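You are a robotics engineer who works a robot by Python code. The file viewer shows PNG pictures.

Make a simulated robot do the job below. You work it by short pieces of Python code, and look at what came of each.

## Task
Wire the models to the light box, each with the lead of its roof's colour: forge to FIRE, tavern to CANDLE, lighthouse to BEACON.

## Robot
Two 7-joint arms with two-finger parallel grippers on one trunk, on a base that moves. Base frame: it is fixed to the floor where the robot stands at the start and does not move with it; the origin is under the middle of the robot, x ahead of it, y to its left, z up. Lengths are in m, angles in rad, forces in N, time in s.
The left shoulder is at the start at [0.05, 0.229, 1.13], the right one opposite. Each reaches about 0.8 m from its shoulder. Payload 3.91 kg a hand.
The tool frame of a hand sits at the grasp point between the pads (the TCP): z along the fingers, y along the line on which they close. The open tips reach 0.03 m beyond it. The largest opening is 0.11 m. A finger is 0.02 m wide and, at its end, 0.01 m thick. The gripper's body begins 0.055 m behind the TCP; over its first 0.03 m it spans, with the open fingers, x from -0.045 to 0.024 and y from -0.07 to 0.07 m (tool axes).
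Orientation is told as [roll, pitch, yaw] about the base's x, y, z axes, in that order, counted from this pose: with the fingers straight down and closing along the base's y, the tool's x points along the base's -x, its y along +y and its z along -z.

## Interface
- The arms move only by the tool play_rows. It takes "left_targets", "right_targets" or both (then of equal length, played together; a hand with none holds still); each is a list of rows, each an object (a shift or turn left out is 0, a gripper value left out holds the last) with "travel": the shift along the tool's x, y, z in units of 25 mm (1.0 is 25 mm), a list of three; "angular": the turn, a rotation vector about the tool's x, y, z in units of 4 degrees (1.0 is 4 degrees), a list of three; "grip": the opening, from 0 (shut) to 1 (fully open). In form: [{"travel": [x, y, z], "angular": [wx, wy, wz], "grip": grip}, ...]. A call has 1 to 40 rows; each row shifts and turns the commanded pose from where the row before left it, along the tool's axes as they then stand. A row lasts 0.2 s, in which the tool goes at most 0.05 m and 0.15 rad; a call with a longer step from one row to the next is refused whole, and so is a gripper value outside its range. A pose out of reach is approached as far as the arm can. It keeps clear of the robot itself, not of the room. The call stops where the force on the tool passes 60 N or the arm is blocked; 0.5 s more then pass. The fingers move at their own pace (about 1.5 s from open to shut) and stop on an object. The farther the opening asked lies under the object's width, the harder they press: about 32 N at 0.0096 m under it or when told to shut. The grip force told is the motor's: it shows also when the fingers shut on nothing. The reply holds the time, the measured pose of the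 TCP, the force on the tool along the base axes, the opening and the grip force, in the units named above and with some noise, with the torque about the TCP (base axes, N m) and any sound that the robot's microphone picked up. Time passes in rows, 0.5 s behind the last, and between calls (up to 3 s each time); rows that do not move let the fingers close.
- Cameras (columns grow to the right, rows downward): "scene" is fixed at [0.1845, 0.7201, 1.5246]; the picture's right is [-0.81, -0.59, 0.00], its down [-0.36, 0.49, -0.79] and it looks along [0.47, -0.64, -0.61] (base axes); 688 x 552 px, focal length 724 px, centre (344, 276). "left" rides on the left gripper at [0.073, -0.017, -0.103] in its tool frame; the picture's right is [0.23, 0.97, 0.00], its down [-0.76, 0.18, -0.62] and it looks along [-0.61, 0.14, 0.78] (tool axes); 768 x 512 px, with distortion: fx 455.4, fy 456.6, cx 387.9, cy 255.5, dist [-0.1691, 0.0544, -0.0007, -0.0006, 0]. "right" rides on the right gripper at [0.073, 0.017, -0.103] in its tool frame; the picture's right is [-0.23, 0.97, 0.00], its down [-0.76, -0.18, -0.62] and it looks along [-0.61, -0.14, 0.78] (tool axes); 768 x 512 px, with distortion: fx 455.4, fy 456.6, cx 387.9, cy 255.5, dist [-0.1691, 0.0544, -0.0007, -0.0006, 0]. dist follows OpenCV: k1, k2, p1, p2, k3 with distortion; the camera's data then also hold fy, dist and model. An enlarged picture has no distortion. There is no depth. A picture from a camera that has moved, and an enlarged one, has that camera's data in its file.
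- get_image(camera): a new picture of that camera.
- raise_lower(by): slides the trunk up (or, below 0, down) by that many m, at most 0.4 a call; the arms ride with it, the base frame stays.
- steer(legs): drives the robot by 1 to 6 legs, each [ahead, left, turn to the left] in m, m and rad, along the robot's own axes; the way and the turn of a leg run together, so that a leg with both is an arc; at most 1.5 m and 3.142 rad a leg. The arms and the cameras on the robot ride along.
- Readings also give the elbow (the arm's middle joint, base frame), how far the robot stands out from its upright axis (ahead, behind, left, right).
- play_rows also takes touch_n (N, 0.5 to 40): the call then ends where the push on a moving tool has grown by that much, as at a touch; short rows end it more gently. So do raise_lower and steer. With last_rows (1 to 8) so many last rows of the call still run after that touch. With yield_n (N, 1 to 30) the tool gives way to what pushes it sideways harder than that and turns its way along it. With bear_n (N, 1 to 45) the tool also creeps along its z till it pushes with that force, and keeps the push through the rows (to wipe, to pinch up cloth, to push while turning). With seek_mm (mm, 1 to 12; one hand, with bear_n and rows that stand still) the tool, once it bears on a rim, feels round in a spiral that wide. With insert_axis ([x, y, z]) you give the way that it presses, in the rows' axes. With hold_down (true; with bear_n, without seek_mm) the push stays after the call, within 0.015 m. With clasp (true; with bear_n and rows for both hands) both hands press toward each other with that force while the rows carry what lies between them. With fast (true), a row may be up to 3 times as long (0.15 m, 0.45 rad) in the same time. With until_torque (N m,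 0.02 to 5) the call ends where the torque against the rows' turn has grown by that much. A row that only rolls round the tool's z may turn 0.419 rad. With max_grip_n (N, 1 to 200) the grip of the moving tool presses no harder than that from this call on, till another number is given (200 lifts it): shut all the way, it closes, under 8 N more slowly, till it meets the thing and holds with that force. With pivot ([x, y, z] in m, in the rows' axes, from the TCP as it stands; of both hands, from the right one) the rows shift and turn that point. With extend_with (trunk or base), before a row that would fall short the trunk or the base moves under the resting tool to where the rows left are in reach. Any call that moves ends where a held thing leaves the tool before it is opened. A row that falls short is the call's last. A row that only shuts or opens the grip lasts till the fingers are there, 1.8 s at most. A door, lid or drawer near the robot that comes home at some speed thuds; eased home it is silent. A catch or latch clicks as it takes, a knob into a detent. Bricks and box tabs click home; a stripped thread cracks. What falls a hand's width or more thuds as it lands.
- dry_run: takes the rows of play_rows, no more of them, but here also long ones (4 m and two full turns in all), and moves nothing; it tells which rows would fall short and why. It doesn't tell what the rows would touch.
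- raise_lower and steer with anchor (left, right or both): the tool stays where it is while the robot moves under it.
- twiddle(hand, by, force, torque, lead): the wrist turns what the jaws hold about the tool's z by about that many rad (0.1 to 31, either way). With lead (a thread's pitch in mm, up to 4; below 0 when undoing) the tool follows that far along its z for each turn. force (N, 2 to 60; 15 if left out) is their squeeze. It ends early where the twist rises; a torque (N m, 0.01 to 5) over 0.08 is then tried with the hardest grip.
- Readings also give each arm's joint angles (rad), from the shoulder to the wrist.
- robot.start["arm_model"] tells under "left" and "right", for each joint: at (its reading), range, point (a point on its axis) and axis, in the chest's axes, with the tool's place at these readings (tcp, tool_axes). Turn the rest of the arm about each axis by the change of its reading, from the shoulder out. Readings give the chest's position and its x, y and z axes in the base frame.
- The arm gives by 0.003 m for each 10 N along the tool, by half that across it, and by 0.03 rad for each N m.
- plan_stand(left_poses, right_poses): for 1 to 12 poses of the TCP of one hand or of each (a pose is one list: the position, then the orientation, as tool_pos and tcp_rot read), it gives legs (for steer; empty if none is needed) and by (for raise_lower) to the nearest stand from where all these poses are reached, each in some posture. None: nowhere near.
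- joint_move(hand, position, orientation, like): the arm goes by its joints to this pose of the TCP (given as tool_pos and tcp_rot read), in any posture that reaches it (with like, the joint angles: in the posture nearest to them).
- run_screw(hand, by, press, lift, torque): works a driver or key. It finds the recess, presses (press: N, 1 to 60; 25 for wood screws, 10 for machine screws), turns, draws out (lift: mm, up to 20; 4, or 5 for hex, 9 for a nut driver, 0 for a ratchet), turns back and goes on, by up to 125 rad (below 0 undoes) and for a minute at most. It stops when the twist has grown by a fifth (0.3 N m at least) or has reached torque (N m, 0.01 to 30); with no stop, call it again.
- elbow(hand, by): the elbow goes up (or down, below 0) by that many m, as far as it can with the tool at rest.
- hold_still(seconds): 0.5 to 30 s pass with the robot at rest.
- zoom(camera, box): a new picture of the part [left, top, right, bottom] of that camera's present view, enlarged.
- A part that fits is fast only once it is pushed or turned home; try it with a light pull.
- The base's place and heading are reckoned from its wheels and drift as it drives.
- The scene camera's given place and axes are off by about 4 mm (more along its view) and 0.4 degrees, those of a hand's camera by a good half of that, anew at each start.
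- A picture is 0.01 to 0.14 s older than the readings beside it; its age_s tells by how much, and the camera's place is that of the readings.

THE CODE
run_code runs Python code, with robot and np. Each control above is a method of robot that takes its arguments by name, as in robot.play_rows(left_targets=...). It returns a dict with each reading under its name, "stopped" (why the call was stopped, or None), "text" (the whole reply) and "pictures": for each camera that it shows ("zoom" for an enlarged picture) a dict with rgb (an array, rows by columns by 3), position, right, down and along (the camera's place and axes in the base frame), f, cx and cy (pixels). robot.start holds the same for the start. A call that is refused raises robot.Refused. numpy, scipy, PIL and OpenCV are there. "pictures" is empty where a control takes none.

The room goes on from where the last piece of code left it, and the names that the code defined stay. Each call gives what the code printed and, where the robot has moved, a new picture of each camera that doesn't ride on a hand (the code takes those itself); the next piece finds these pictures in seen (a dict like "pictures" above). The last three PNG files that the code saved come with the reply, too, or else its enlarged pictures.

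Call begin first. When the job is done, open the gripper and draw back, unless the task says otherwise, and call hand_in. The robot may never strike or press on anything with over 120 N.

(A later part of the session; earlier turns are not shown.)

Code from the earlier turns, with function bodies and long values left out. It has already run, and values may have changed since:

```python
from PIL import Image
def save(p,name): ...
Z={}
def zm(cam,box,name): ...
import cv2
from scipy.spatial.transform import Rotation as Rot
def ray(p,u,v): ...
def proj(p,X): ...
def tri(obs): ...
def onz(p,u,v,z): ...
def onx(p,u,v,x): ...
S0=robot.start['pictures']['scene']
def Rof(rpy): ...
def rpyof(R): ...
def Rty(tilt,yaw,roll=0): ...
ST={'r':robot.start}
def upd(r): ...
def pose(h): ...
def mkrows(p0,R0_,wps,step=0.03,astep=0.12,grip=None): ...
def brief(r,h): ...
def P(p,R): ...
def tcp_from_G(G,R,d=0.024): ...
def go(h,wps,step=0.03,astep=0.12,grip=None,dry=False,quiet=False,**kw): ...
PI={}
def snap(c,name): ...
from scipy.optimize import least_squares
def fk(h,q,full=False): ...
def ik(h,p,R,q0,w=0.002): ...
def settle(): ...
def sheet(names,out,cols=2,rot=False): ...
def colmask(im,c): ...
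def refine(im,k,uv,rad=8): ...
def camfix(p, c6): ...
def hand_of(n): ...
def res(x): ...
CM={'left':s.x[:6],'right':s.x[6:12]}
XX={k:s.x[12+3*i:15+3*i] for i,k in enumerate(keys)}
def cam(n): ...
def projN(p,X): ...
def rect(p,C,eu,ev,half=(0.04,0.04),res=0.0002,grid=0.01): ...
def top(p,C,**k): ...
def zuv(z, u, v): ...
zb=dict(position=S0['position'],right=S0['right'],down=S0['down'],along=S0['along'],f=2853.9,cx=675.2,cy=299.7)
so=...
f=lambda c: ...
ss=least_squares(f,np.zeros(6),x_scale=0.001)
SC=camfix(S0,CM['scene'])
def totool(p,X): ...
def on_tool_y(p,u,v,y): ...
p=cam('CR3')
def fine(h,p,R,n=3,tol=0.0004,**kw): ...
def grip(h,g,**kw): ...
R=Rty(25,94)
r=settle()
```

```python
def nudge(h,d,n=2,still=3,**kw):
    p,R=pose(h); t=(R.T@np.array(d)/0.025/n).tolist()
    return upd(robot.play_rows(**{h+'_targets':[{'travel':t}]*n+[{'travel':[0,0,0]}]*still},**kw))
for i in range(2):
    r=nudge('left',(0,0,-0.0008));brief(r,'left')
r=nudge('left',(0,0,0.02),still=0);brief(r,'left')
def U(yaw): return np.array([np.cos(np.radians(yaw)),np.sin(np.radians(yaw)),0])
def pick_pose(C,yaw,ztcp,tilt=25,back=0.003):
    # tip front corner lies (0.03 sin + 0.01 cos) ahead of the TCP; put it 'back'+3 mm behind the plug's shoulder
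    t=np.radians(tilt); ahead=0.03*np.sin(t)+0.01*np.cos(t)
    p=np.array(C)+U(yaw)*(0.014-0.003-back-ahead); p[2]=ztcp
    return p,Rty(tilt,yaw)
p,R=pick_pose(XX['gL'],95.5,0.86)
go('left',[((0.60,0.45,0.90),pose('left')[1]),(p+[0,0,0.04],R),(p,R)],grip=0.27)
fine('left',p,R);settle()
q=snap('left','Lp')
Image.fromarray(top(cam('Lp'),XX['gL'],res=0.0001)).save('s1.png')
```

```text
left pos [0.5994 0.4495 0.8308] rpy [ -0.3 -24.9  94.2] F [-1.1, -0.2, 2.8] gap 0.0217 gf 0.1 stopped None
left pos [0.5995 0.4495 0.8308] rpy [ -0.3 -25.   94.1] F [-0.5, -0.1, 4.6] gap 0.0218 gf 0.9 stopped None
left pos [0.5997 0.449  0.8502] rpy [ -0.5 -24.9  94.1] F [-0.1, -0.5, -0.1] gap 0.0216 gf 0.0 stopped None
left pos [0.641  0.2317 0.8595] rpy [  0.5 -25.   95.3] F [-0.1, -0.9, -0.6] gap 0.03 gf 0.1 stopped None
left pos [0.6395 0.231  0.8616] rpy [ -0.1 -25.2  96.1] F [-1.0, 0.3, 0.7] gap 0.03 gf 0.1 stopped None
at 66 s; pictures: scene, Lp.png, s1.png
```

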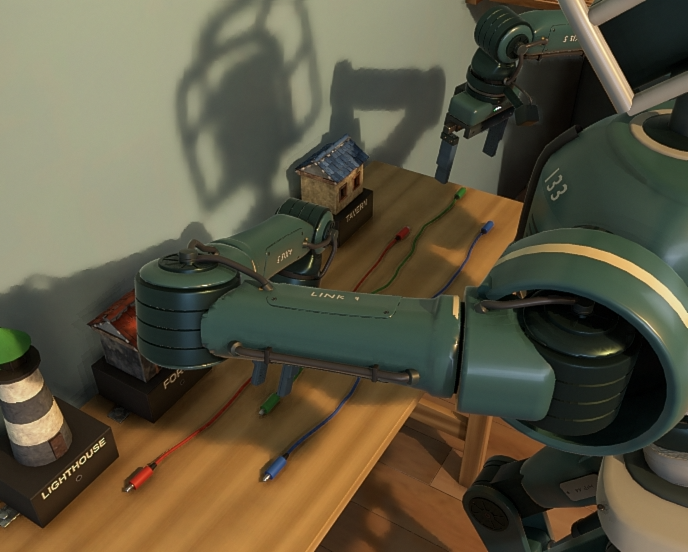

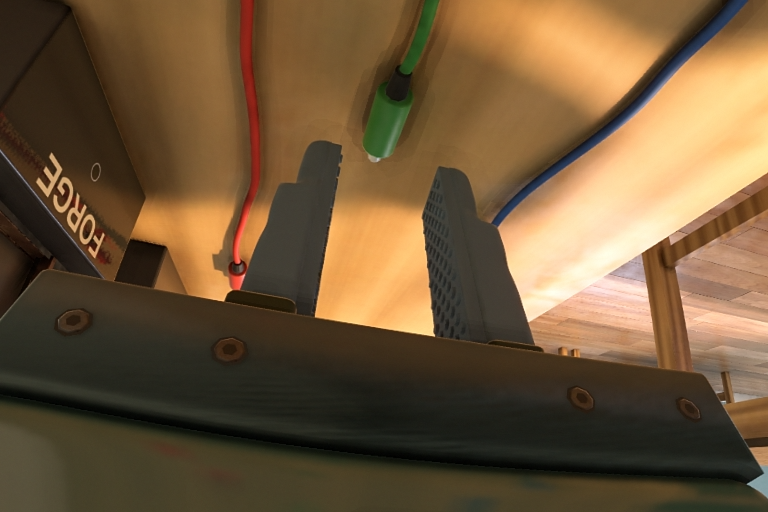

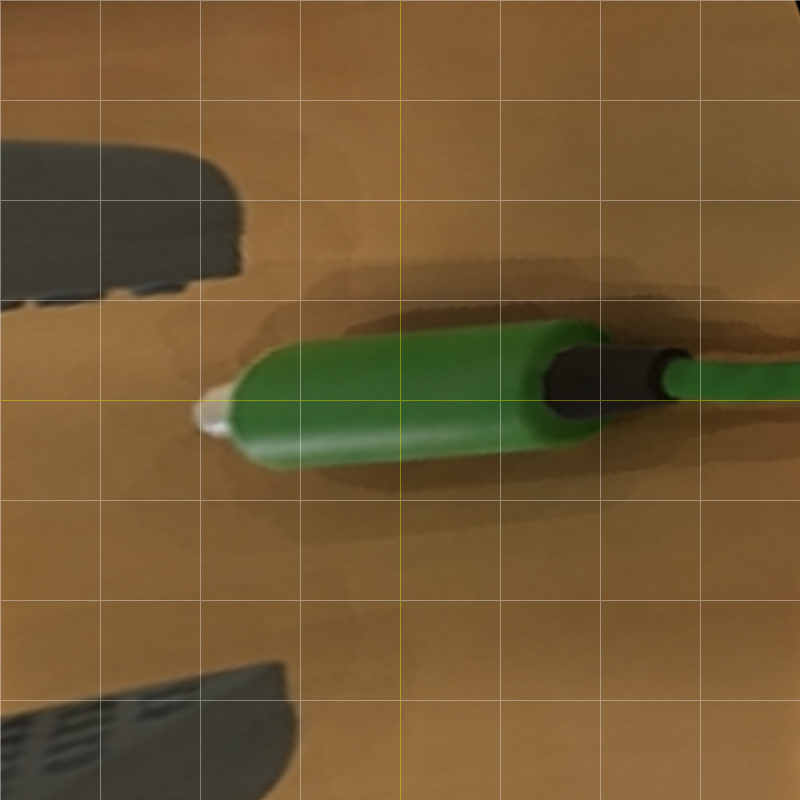

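```python
ZC=0.8308
p,R=pick_pose(XX['gL']+[0.0005,0,0],94.5,ZC+0.005)
go('left',[(p,R)],step=0.008)
p[2]=ZC+0.0008
go('left',[(p,R)],step=0.002)
r=settle();brief(r,'left');print(p)
snap('left','Lp');Image.fromarray(top(cam('Lp'),[*XX['gL'][:2],0.8057],res=0.0001)).save('s1.png')
```

```text
left pos [0.6397 0.231  0.8352] rpy [ -0.1 -25.2  94.2] F [0.2, 0.1, -0.5] gap 0.03 gf 0.0 stopped None
left pos [0.6406 0.2307 0.8319] rpy [  0.1 -24.6  94.5] F [0.8, 0.0, -0.1] gap 0.03 gf 0.1 stopped None
left pos [0.6404 0.2308 0.8323] rpy [  0.1 -24.7  94.5] F [0.4, -0.7, 0.5] gap 0.03 gf 0.0 stopped None
[0.64   0.2313 0.8316]
at 68 s; pictures: scene, Lp.png, s1.png
```

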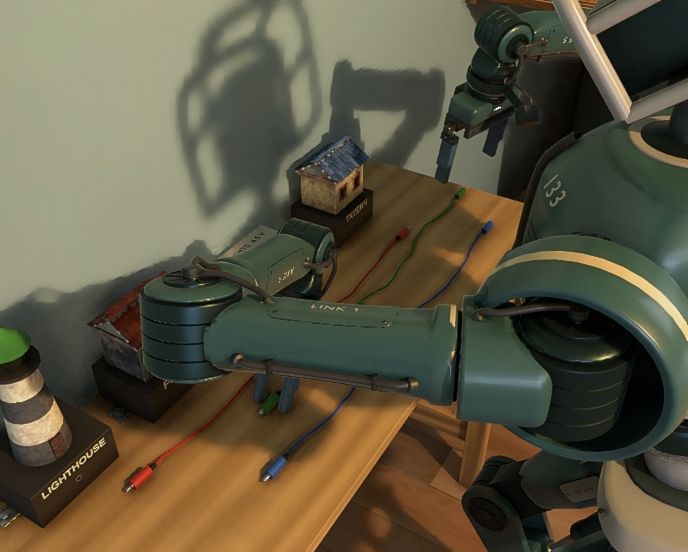

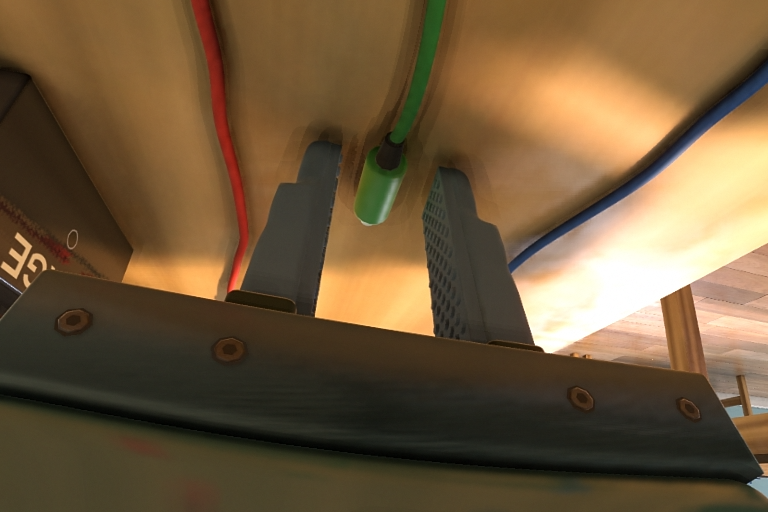

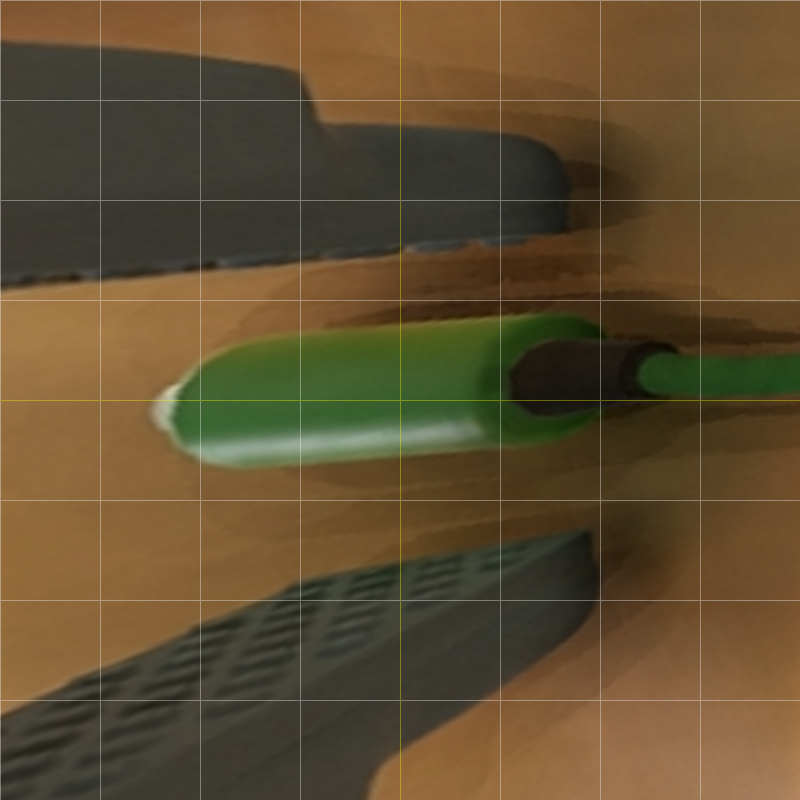

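```python
r=nudge('left',U(94.5)*0.001+[0,0,-0.0008]);brief(r,'left')
r=upd(robot.play_rows(left_targets=[{'grip':g} for g in (0.22,0.18,0.14,0.11,0.08,0.04,0.0)]+[{'grip':0.0}]*3));brief(r,'left')
GR={}
GR['left']=pose('left')
snap('left','Lg');Image.fromarray(top(cam('Lg'),[*XX['gL'][:2],0.8057],res=0.0001)).save('s1.png')
r=nudge('left',(0,0,0.025),n=4);brief(r,'left')
snap('left','Lg2')
```

```text
left pos [0.6398 0.2318 0.8313] rpy [  0.1 -24.6  94.5] F [-0.8, -0.6, 1.4] gap 0.03 gf 0.1 stopped None
left pos [0.6397 0.2317 0.8313] rpy [  0.1 -24.7  94.5] F [-1.2, 0.1, 2.6] gap 0.0117 gf 22.2 stopped None
left pos [0.6399 0.233  0.8575] rpy [  0.1 -24.7  94.5] F [-0.6, -0.4, 0.5] gap 0.0117 gf 22.0 stopped None
at 74 s; pictures: scene, Lg.png, s1.png, Lg2.png
```

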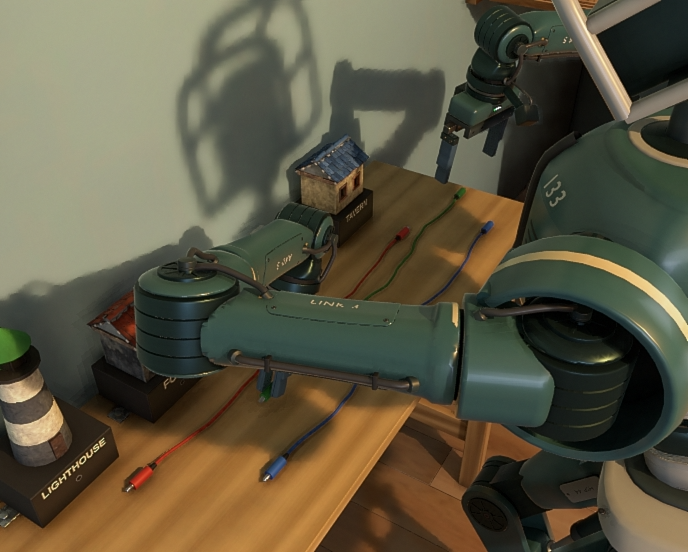

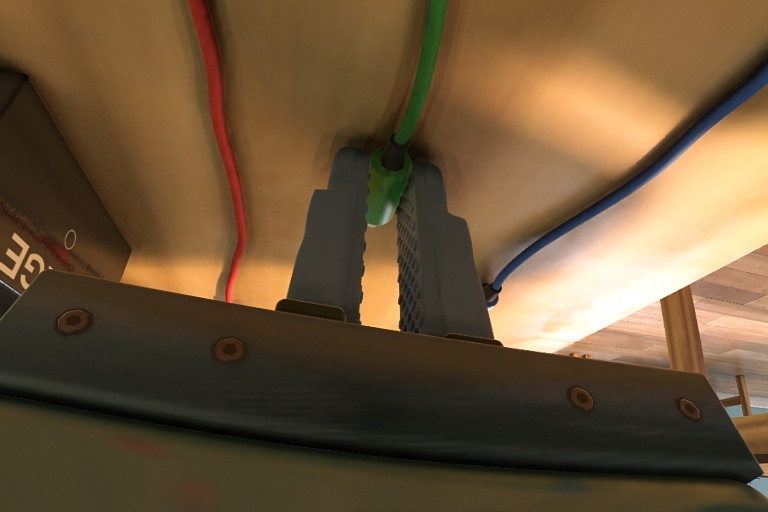

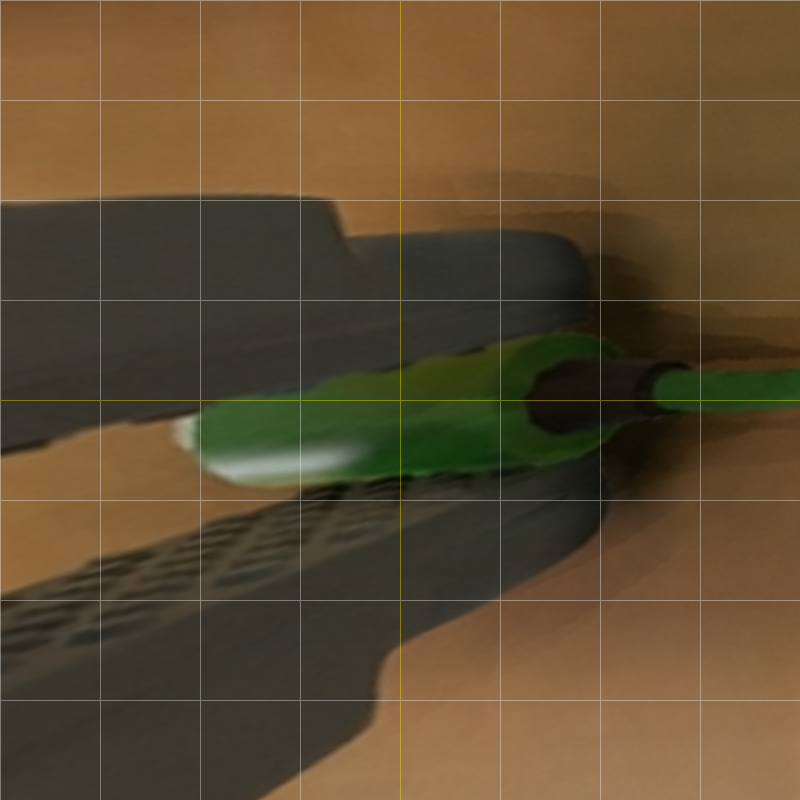

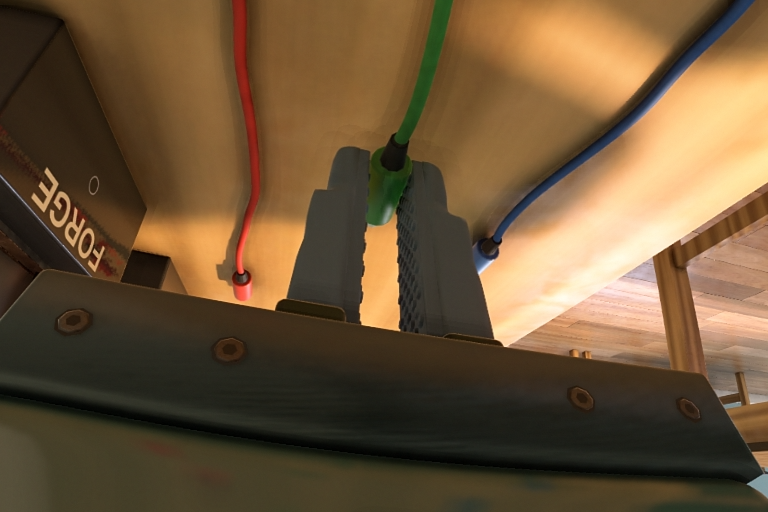

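```python
HP={}
def set_held(h,C,pose_at_grip):
    p,R=pose_at_grip; c=R.T@(np.array(C)-p); c[1]=0
    a=-R[:,0].copy(); a[2]=0; a/=np.linalg.norm(a); a=R.T@a; a[1]=0; a/=np.linalg.norm(a)
    HP[h]=dict(c=c,a=a,tilt=np.degrees(np.arctan2(a[2],-a[0]))); print(HP[h])
def plugpose(h,C,yaw):
    R=Rty(HP[h]['tilt'],yaw); return np.array(C)-R@HP[h]['c'],R
def plugnow(h):
    p,R=pose(h); return p+R@HP[h]['c'],R@HP[h]['a']
set_held('left',(0.6385,0.245,0.8057),GR['left'])
YW=4.2
wps=[plugpose('left',C,y) for C,y in [((0.62,0.33,0.835),95),((0.612,0.44,0.835),90),((0.62,0.51,0.835),60),((0.645,0.515,0.835),25),((0.66,0.48,0.835),YW)]]
t=go('left',wps,step=0.015,astep=0.09,dry=True)
if 'every row' in t:
    go('left',wps,step=0.015,astep=0.09); settle(); snap('left','Lc')
    print(plugnow('left'),ST['r']['left_joint angles'],ST['r']['left_elbow'])
```

```text
{'c': array([-0.0014,  0.    ,  0.0288]), 'a': array([-0.9085,  0.    ,  0.4178]), 'tilt': np.float64(24.69443747428048)}
every row is in reach
left pos [0.6472 0.4777 0.8576] rpy [  0.2 -24.9   4. ] F [0.9, -0.6, -0.1] gap 0.0117 gf 22.3 stopped None
(array([0.6604, 0.4791, 0.832 ]), array([0.9973, 0.0732, 0.004 ])) [1.742, 1.4, -2.096, 2.019, -2.026, 0.904, -2.36] [0.3173, 0.6025, 1.1289]
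at 81 s; pictures: scene, Lc.png
```

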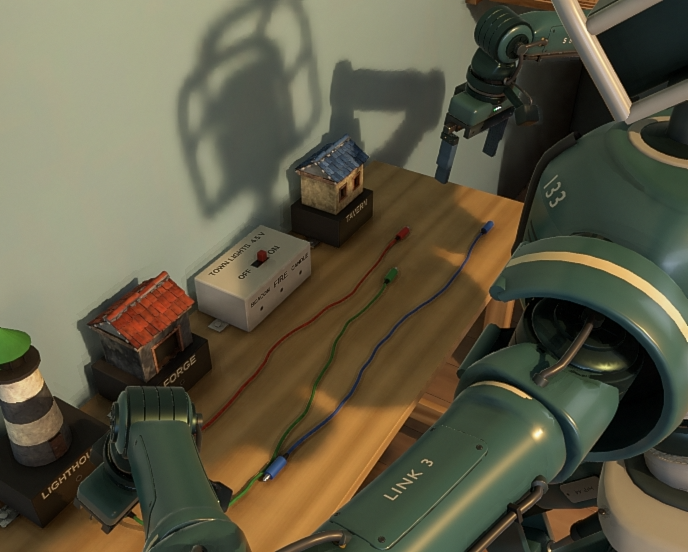

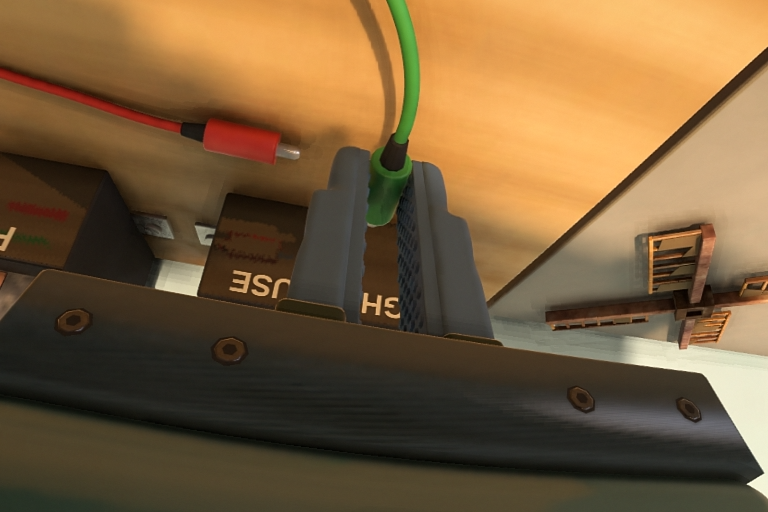

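```python
def pre(h,k,d,off=(0,0),yaw=None):  # pin tip d before the face; off = (left, up)
    yaw=YW if yaw is None else yaw
    return plugpose(h,XX[k]-U(yaw)*(0.023+d)+U(yaw+90)*off[0]+[0,0,off[1]],yaw)
def relplug(h,k):
    C,a=plugnow(h); d=C+a*0.023-XX[k]
    return 'tip ahead/left/up mm',(np.array([d@U(YW),d@U(YW+90),d[2]])*1000).round(1),'yaw,pitch',np.degrees([np.arctan2(a[1],a[0]),np.arcsin(a[2])]).round(1)
def zsnap(h,box,name):
    r=robot.zoom(camera=h,box=box);p=r['pictures']['zoom'];p['tool']=pose(h) if h!='scene' else None;p['hand']=h;PI[name]=p;save(p,name+'.png');return p
def mark(name,pts,out=None):
    p=cam(name);im=p['rgb'].copy()
    for X,c in pts:
        u,v=proj(p,X);cv2.drawMarker(im,(int(round(u)),int(round(v))),c,cv2.MARKER_CROSS,14,1)
    Image.fromarray(im).save(out or name+'.png')
p,R=pre('left','LH',0.018)
go('left',[(p,R)],step=0.008);fine('left',p,R,n=1);settle();print(relplug('left','LH'))
zsnap('left',[290,130,490,290],'Lz')
C,a=plugnow('left')
mark('Lz',[(XX['LH'],(0,255,255)),(C+a*0.023,(255,0,255)),(C+a*0.014,(255,255,0)),(C-a*0.014,(255,255,0)),(C-a*0.024,(255,0,0))])
```

```text
left pos [0.6804 0.4728 0.8526] rpy [ -0.1 -24.5   4.2] F [-0.9, -0.6, 0.2] gap 0.0117 gf 22.3 stopped None
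left pos [0.6795 0.4732 0.8482] rpy [ -0.2 -24.5   4.4] F [0.5, -0.3, -0.1] gap 0.0117 gf 22.9 stopped None
('tip ahead/left/up mm', array([-18. ,   0.6,  -2. ]), 'yaw,pitch', array([ 4.2, -0.2]))
at 84 s; pictures: scene, Lz.png
```

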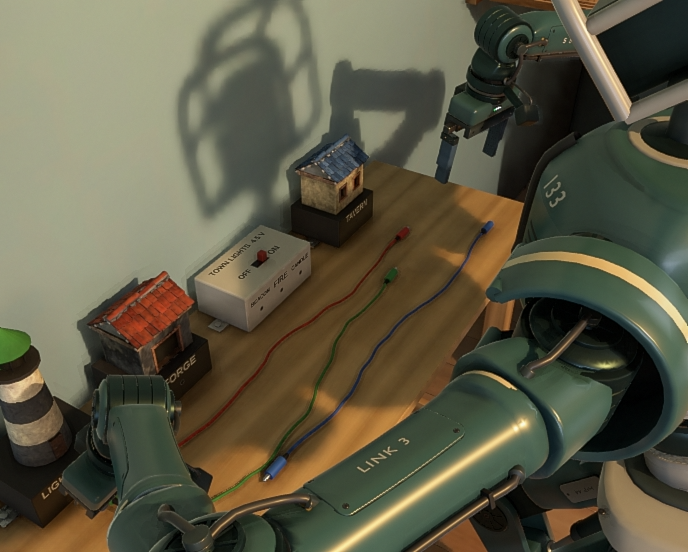

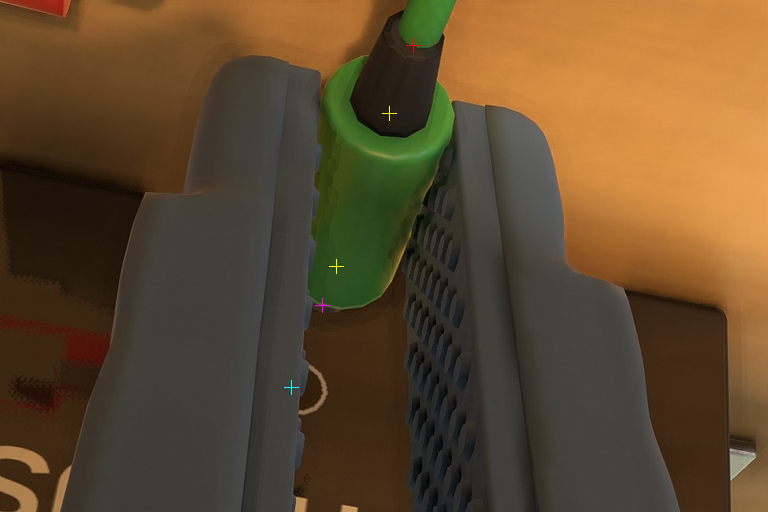

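```python
def align(h,k,d,off=(0,0),n=4,tol=0.0005,yaw=None):
    for i in range(n):
        C,a=plugnow(h); tgt=XX[k]-U(YW)*d+U(YW+90)*off[0]+[0,0,off[1]]; e=tgt-(C+a*0.023)
        if np.linalg.norm(e-(e@U(YW))*U(YW))<tol and abs(e@U(YW))<0.0015: break
        nudge(h,e*(1 if i==0 else 0.7),n=max(2,int(np.linalg.norm(e)/0.003)),still=2)
        print(relplug(h,k),ST['r']['chest position'])
def advance(h,k,dist,touch,step=0.0008):
    p,R=pose(h); n=int(np.ceil(dist/step)); t=(R.T@U(YW)*dist/n/0.025).tolist()
    r=upd(robot.play_rows(**{h+'_targets':[{'travel':t}]*n},touch_n=touch))
    F=np.array(r[h+'_wrist_force']);print(relplug(h,k),'F ahead/left/up',np.array([F@U(YW),F@U(YW+90),F[2]]).round(1),r['stopped'])
    for l in r['text'].split('\n'):
        if any(w in l for w in ('sound','click','heard','micro')): print(l)
    return r
align('left','LH',0.005,off=(0.0005,0))
r=advance('left','LH',0.013,4)
zsnap('left',[290,130,490,290],'Lz')
```

```text
('tip ahead/left/up mm', array([-4.4, -0.2,  2.1]), 'yaw,pitch', array([ 4.2, -0.2])) [0.2411, 0.0634, 1.1297]
('tip ahead/left/up mm', array([-3.8,  0.3, -0.1]), 'yaw,pitch', array([ 4.2, -0.3])) [0.2411, 0.0634, 1.1297]
('tip ahead/left/up mm', array([ 2.1,  1.1, -0.3]), 'yaw,pitch', array([ 4.1, -0.1])) F ahead/left/up [-0.2 -0.6 -0.2] stopped in row 11 (left hand): the force on the tool changed by as much as was asked; the commanded pose now lies on the row's line, as far along as the tool got
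at 88 s; pictures: scene, Lz.png
```

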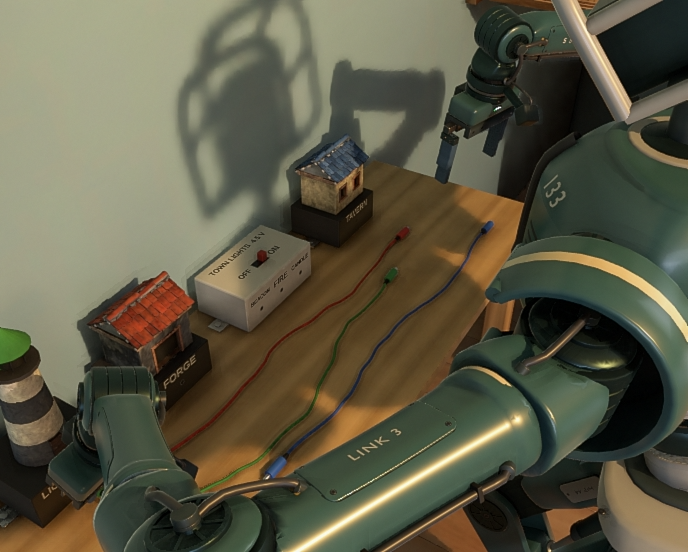

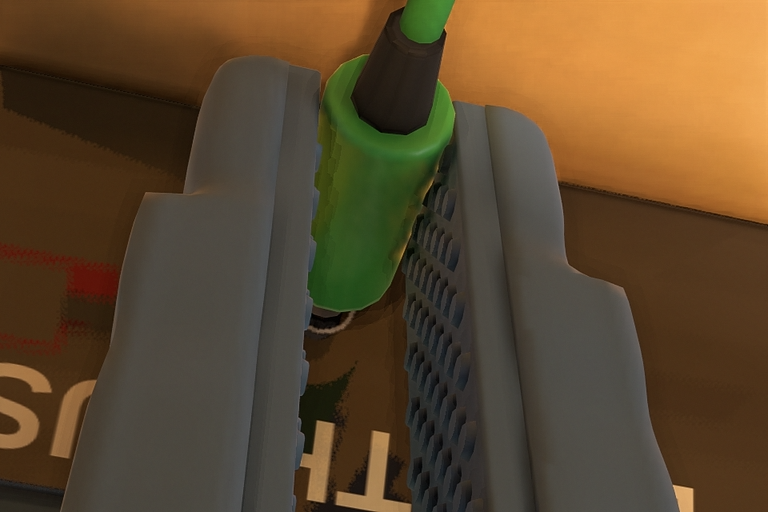

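```python
def rep(h,k):
    r=ST['r'];F=np.array(r[h+'_wrist_force']);print(relplug(h,k)[1],relplug(h,k)[3],'F',np.array([F@U(YW),F@U(YW+90),F[2]]).round(1),'T',r[h+'_ft_torque'],r['stopped'],[l for l in r['text'].split('\n') if any(w in l for w in ('sound','click','heard','micro'))])
for i in range(4):
    nudge('left',U(YW)*0.001);rep('left','LH')
    F=np.array(ST['r']['left_wrist_force'])
    if np.linalg.norm(F)>12: break
zsnap('left',[290,130,490,290],'Lz')
```

```text
[2.6 0.4 0.1] [ 4.2 -0.3] F [-1.4  0.8  1.1] T [0.03, 0.02, 0.06] None []
[3.  0.5 0.2] [ 4.1 -0.3] F [-0.2 -0.1 -0.6] T [-0.01, 0.02, 0.02] None []
[3.9 0.  0.3] [4.2 0.2] F [-3.7 -0.8  0. ] T [-0.03, 0.07, 0.01] None []
[4.  0.1 0.2] [4.2 0.2] F [-3.  -0.1 -1. ] T [0.0, 0.1, -0.01] None []
at 93 s; pictures: scene, Lz.png
```

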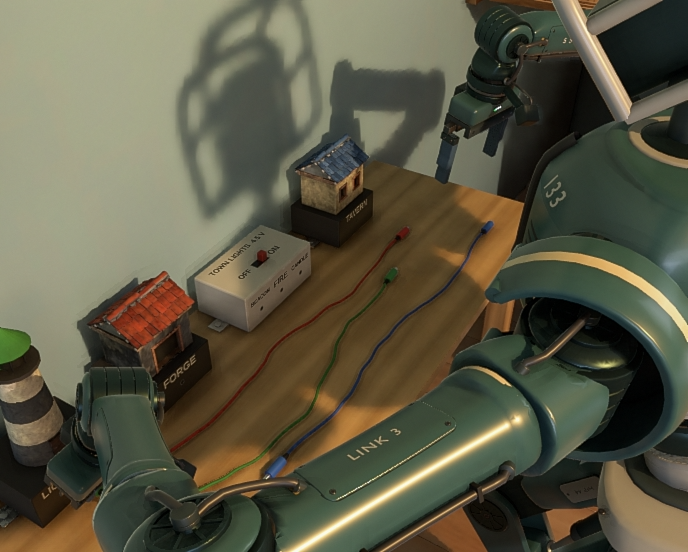

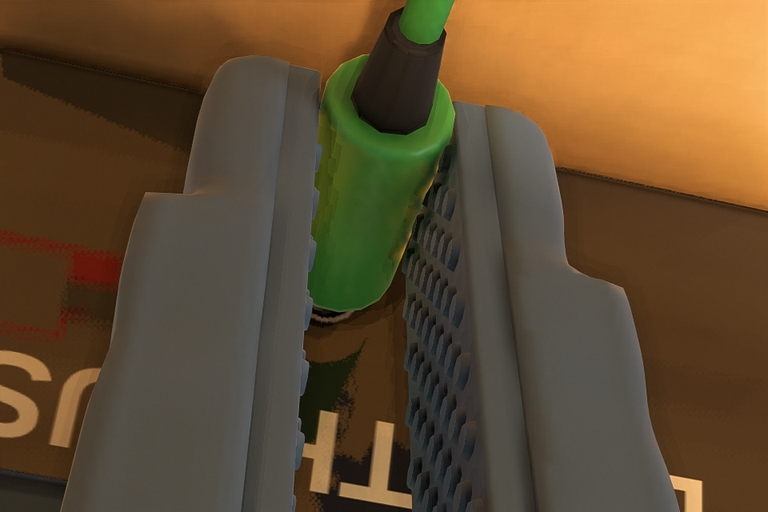

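```python
def pushhome(h,k,fmax=14,n=12,st=0.0012):
    for i in range(n):
        nudge(h,U(YW)*st);rep(h,k)
        F=np.array(ST['r'][h+'_wrist_force'])
        if np.linalg.norm(F)>fmax or ST['r']['stopped']: break
pushhome('left','LH')
zsnap('left',[290,130,490,290],'Lz')
```

```text
[3.6 1.  0.2] [4.3 0.2] F [-5.9 -0.8  2.9] T [-0.04, 0.06, -0.02] None []
[3.8 1.  0.2] [4.3 0. ] F [-6.3  1.1  0.4] T [0.02, 0.07, 0.04] None []
[5.7 0.9 0.5] [ 4.3 -0.2] F [-7.5 -0.6  3.5] T [-0.02, 0.05, -0.01] None []
[6.1 1.  0.4] [ 4.5 -0.3] F [-8.8  0.6  2.8] T [0.0, 0.13, 0.03] None []
[ 8.7  0.1 -1.1] [ 4.5 -0.3] F [-7.9  1.5  1.6] T [-0.01, 0.16, 0.03] None []
[8.8 0.3 1.3] [ 4.5 -0.1] F [-7.2  0.8  1.8] T [-0.04, 0.11, 0.01] None ['heard: snap']
[9.2 0.3 1.2] [ 4.4 -0.4] F [-7.2  0.8  0.5] T [-0.03, 0.17, -0.02] None []
[9.5 0.4 0.8] [ 4.4 -0.4] F [-11.7  -0.3   4. ] T [0.0, 0.18, -0.02] None []
[9.4 0.3 0.7] [ 4.3 -0.7] F [-11.8  -1.5   2.4] T [-0.04, 0.28, -0.01] None []
[9.4 0.3 0.7] [ 4.4 -0.7] F [-13.3   0.7   4. ] T [-0.03, 0.25, -0.03] None []
[9.5 0.3 0.8] [ 4.4 -1. ] F [-15.7   0.9   3.5] T [-0.02, 0.36, 0.02] None []
at 105 s; pictures: scene, Lz.png
```

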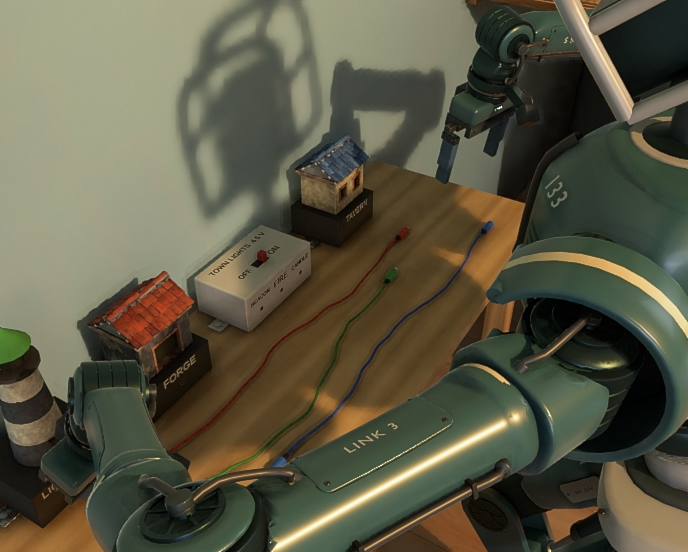

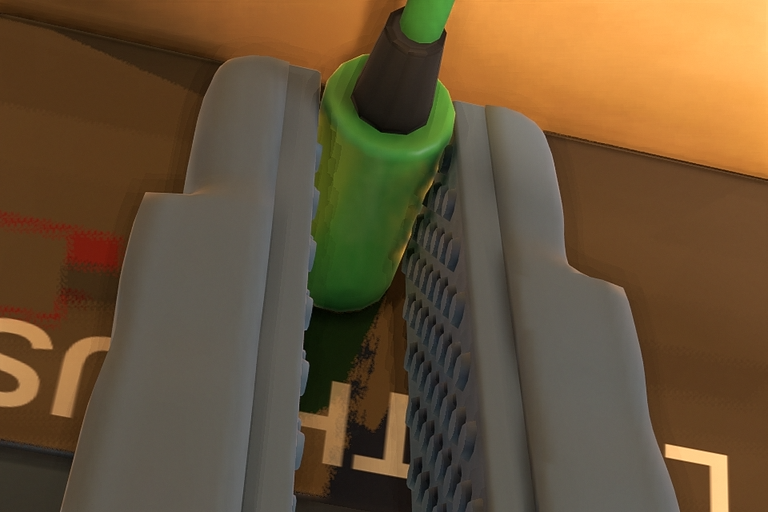

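```python
def release(h,k):
    for i in range(6):
        F=np.array(ST['r'][h+'_wrist_force'])
        if F@U(YW)>-4: break
        nudge(h,-U(YW)*0.0013+[0,0,np.clip(F[2],-3,3)*0.0001]);rep(h,k)
    r=upd(robot.play_rows(**{h+'_targets':[{'grip':g} for g in (0.08,0.12,0.16,0.2,0.23,0.23,0.23)]}));brief(r,h)
    r=nudge(h,-U(YW)*0.012+[0,0,0.035],n=6,still=0);brief(r,h)
release('left','LH')
p,R=pose('left')
go('left',[(p+[-0.04,-0.03,0.04],R),((0.64,0.38,0.96),Rty(5,10))],grip=0.6)
settle();snap('left','La')
```

```text
[9.5 0.4 0.8] [ 4.5 -0.7] F [-13.7  -0.1   4.8] T [-0.02, 0.26, 0.01] None []
[9.5 0.5 0.8] [ 4.5 -0.7] F [-10.9   0.4   1.8] T [0.06, 0.32, 0.01] None []
[9.5 0.3 0.8] [ 4.3 -0.7] F [-7.9 -0.   0.6] T [-0.01, 0.21, 0.0] None []
[9.5 0.4 0.9] [ 4.4 -0.3] F [-6.2  1.6  0.1] T [-0.02, 0.22, 0.07] None []
[9.4 0.3 0.8] [ 4.3 -0.3] F [-3.2  0.   0.5] T [0.03, 0.15, 0.02] None []
left pos [0.7098 0.474  0.8501] rpy [ -0.1 -24.6   4.4] F [0.7, 0.4, -0.1] gap 0.0257 gf 0.1 stopped None
left pos [0.6966 0.4747 0.8852] rpy [ -0.1 -24.6   4.4] F [0.1, 0.1, -0.3] gap 0.0257 gf 0.0 stopped None
left pos [0.6391 0.379  0.9625] rpy [ 0. -5. 10.] F [-0.3, -0.3, -0.1] gap 0.0656 gf 0.1 stopped None
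at 116 s; pictures: scene, La.png
```

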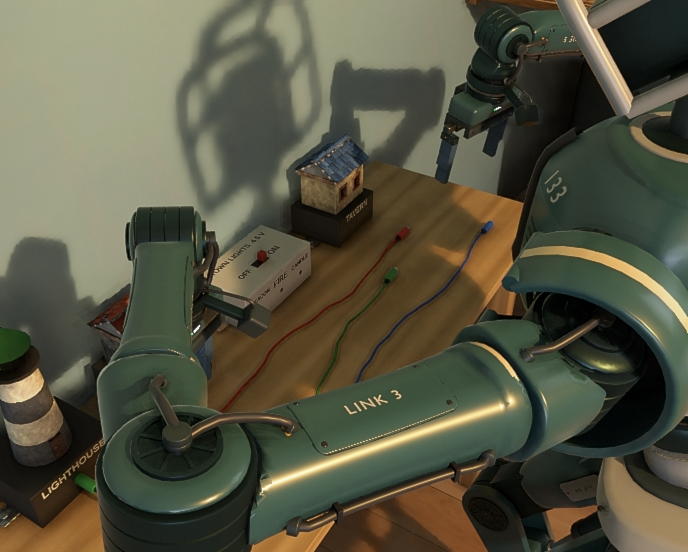

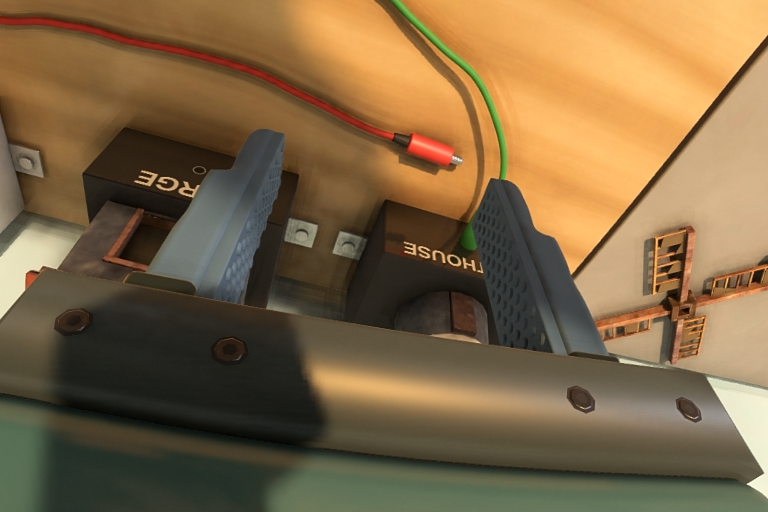

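```python
def boxedges(lo,hi):
    import itertools
    V=[np.array(v) for v in itertools.product(*zip(lo,hi))]
    return [(a,b) for i,a in enumerate(V) for b in V[i+1:] if np.sum(a!=b)==1]
def overlay(name,h,boxes,out):
    p=cam(name);im=p['rgb'].copy();t,R=pose(h)
    for lo,hi,c in boxes:
        for a,b in boxedges(lo,hi):
            cv2.line(im,tuple(proj(p,t+R@a).round().astype(int)),tuple(proj(p,t+R@b).round().astype(int)),c,1)
    Image.fromarray(im).save(out)
zsnap('scene',[390,0,620,190],'Sz')
overlay('Sz','right',[((-0.045,-0.07,-0.085),(0.024,0.07,-0.055),(255,255,0)),((-0.045,-0.07,-0.125),(0.024,0.07,-0.085),(255,0,255))],'s1.png')
grip('left',1.0);go('left',[((0.60,0.36,1.0),Rty(-5,10))]);settle();snap('left','La')
Image.fromarray(top(cam('La'),(0.66,0.36,0.803),half=(0.24,0.18),res=0.0005,grid=0.05)).save('s2.png')
```

```text
left pos [0.6    0.361  0.9994] rpy [-0.3  4.8 10. ] F [-0.8, 0.8, -0.5] gap 0.11 gf 0.0 stopped None
at 119 s; pictures: scene, s1.png, La.png, s2.png
```

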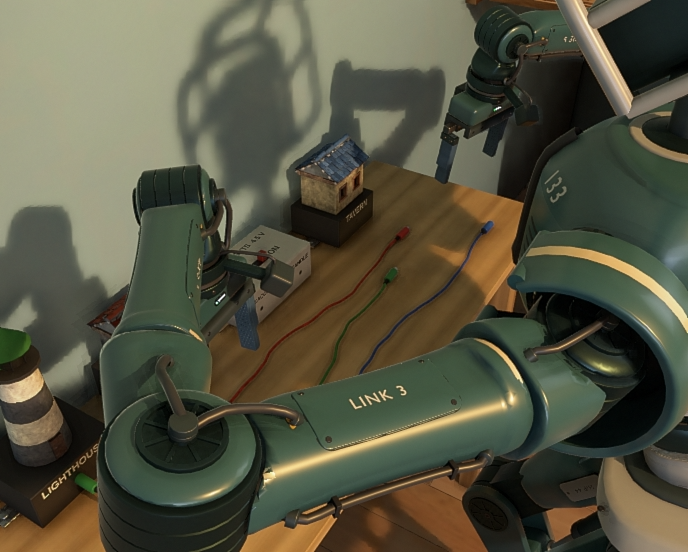

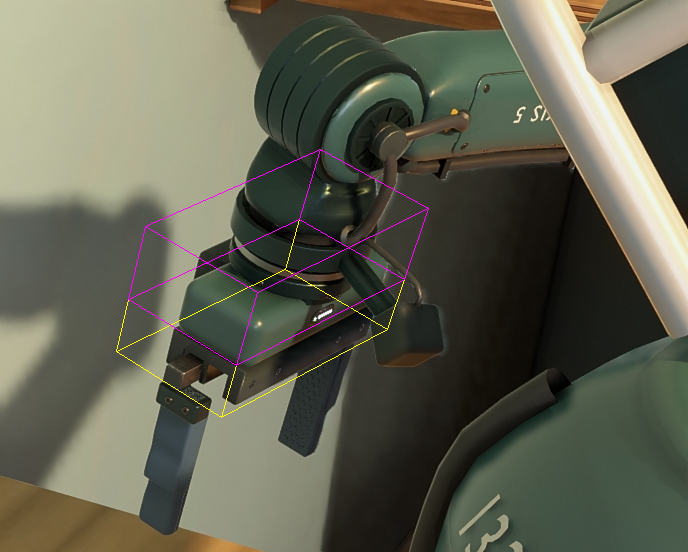

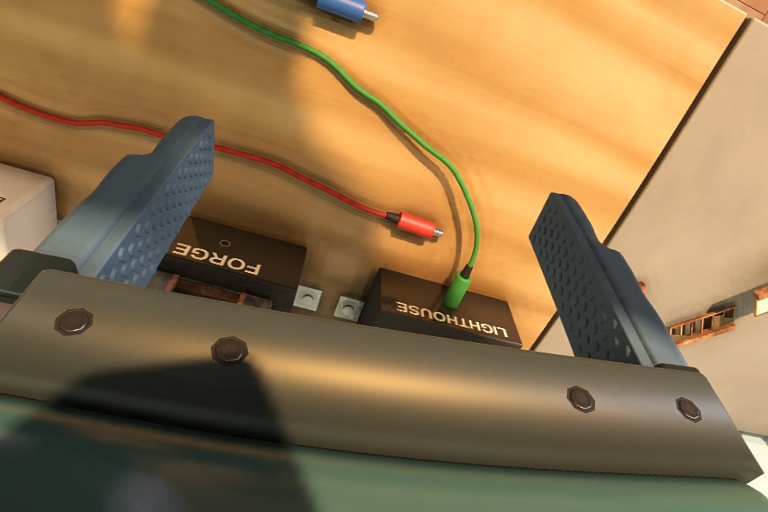

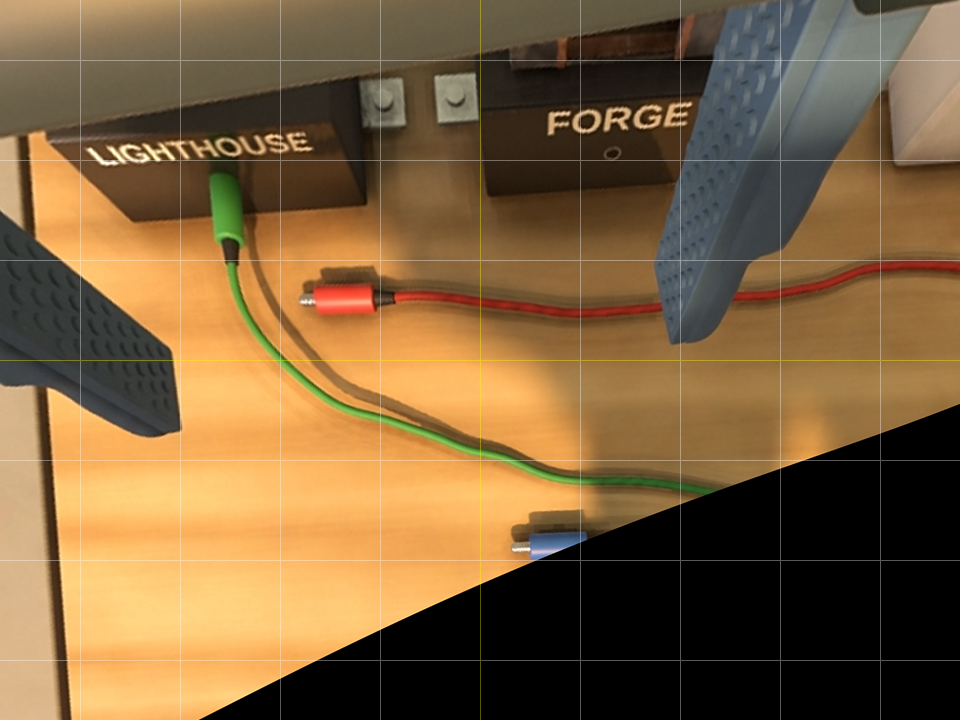

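```python
def zc(tilt): t=np.radians(tilt); return 0.7994+0.03*np.cos(t)+0.01*np.sin(t)
TL=22
p,R=pick_pose(XX['rL'],95,zc(TL)+0.025,tilt=TL,back=0.002);print(p)
go('left',[(p+[-0.07,0,0.08],R),(p+[-0.045,0,0.0],R)],grip=0.25)
r=go('left',[(p,R)],step=0.004,touch_n=3)
settle();snap('left','Lp');brief(ST['r'],'left')
Image.fromarray(top(cam('Lp'),[*XX['rL'][:2],0.8057],res=0.0001)).save('s1.png')
```

```text
[0.6885 0.4146 0.856 ]
left pos [0.6428 0.4155 0.8533] rpy [  0.5 -22.4  94.5] F [-0.4, 0.1, -0.2] gap 0.0275 gf 0.1 stopped None
left pos [0.6887 0.413  0.8588] rpy [  0.1 -22.   95.1] F [0.5, -0.1, 0.3] gap 0.0275 gf 0.1 stopped None
left pos [0.6886 0.4128 0.8591] rpy [  0.  -22.   95.1] F [-0.7, 0.3, 0.0] gap 0.0275 gf 0.0 stopped None
at 125 s; pictures: scene, Lp.png, s1.png
```

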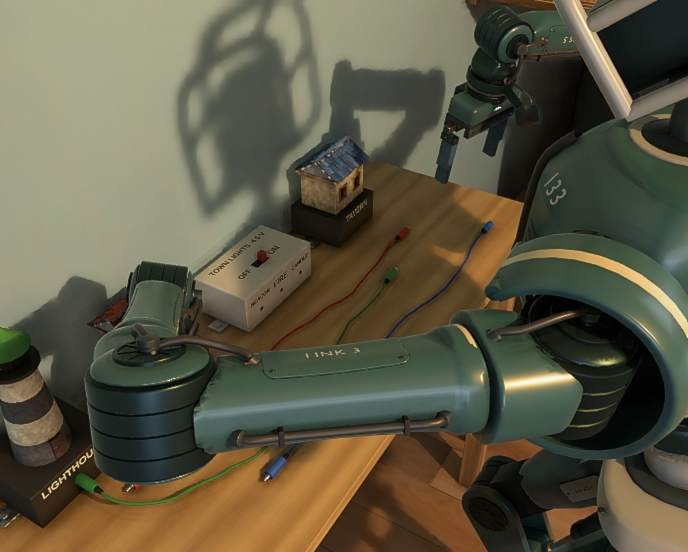

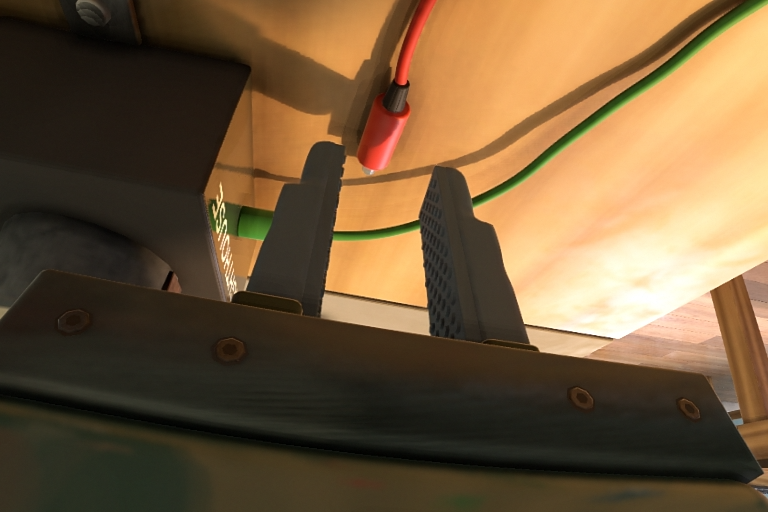

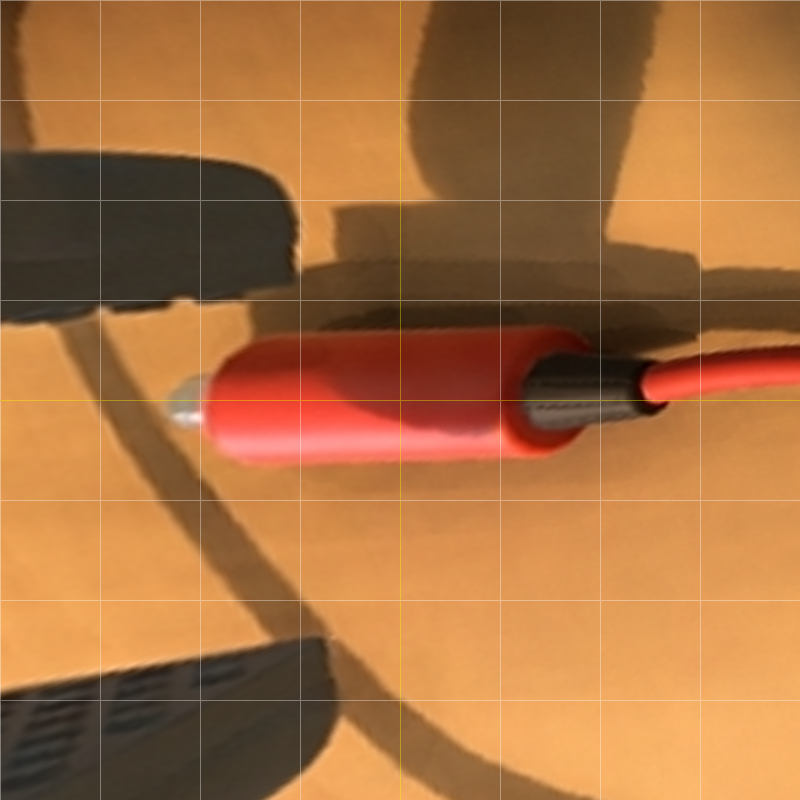

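```python
def settle_at(h,p,n=3,tol=0.0006):
    for i in range(n):
        e=np.array(p)-pose(h)[0]
        if np.abs(e).max()<tol: break
        r=nudge(h,e*(1 if i==0 else 0.7),still=2)
        if r['wrist' if False else h+'_wrist_force'][2]>3: break
    brief(ST['r'],h)
def close(h):
    r=upd(robot.play_rows(**{h+'_targets':[{'grip':g} for g in (0.2,0.17,0.14,0.11,0.08,0.04,0.0)]+[{'grip':0.0}]*3}));brief(r,h);GR[h]=pose(h)
p,R=pick_pose(XX['rL']+[0.0003,0,0],93.5,zc(TL)+0.004,tilt=TL,back=0.002)
r=go('left',[(p,R)],step=0.003,touch_n=3)
if not r['stopped']:
    p[2]=zc(TL)+0.0008;settle_at('left',p);print(p)
snap('left','Lp');Image.fromarray(top(cam('Lp'),[*XX['rL'][:2],0.8057],res=0.0001)).save('s1.png')
```

```text
left pos [0.6884 0.4152 0.8328] rpy [ -0.2 -21.8  93.6] F [-0.1, 0.8, -0.8] gap 0.0275 gf 0.1 stopped None
left pos [0.6886 0.4154 0.8326] rpy [ -0.2 -21.8  93.8] F [0.0, 0.4, -0.4] gap 0.0275 gf 0.0 stopped None
[0.6885 0.4146 0.8318]
at 130 s; pictures: scene, Lp.png, s1.png
```

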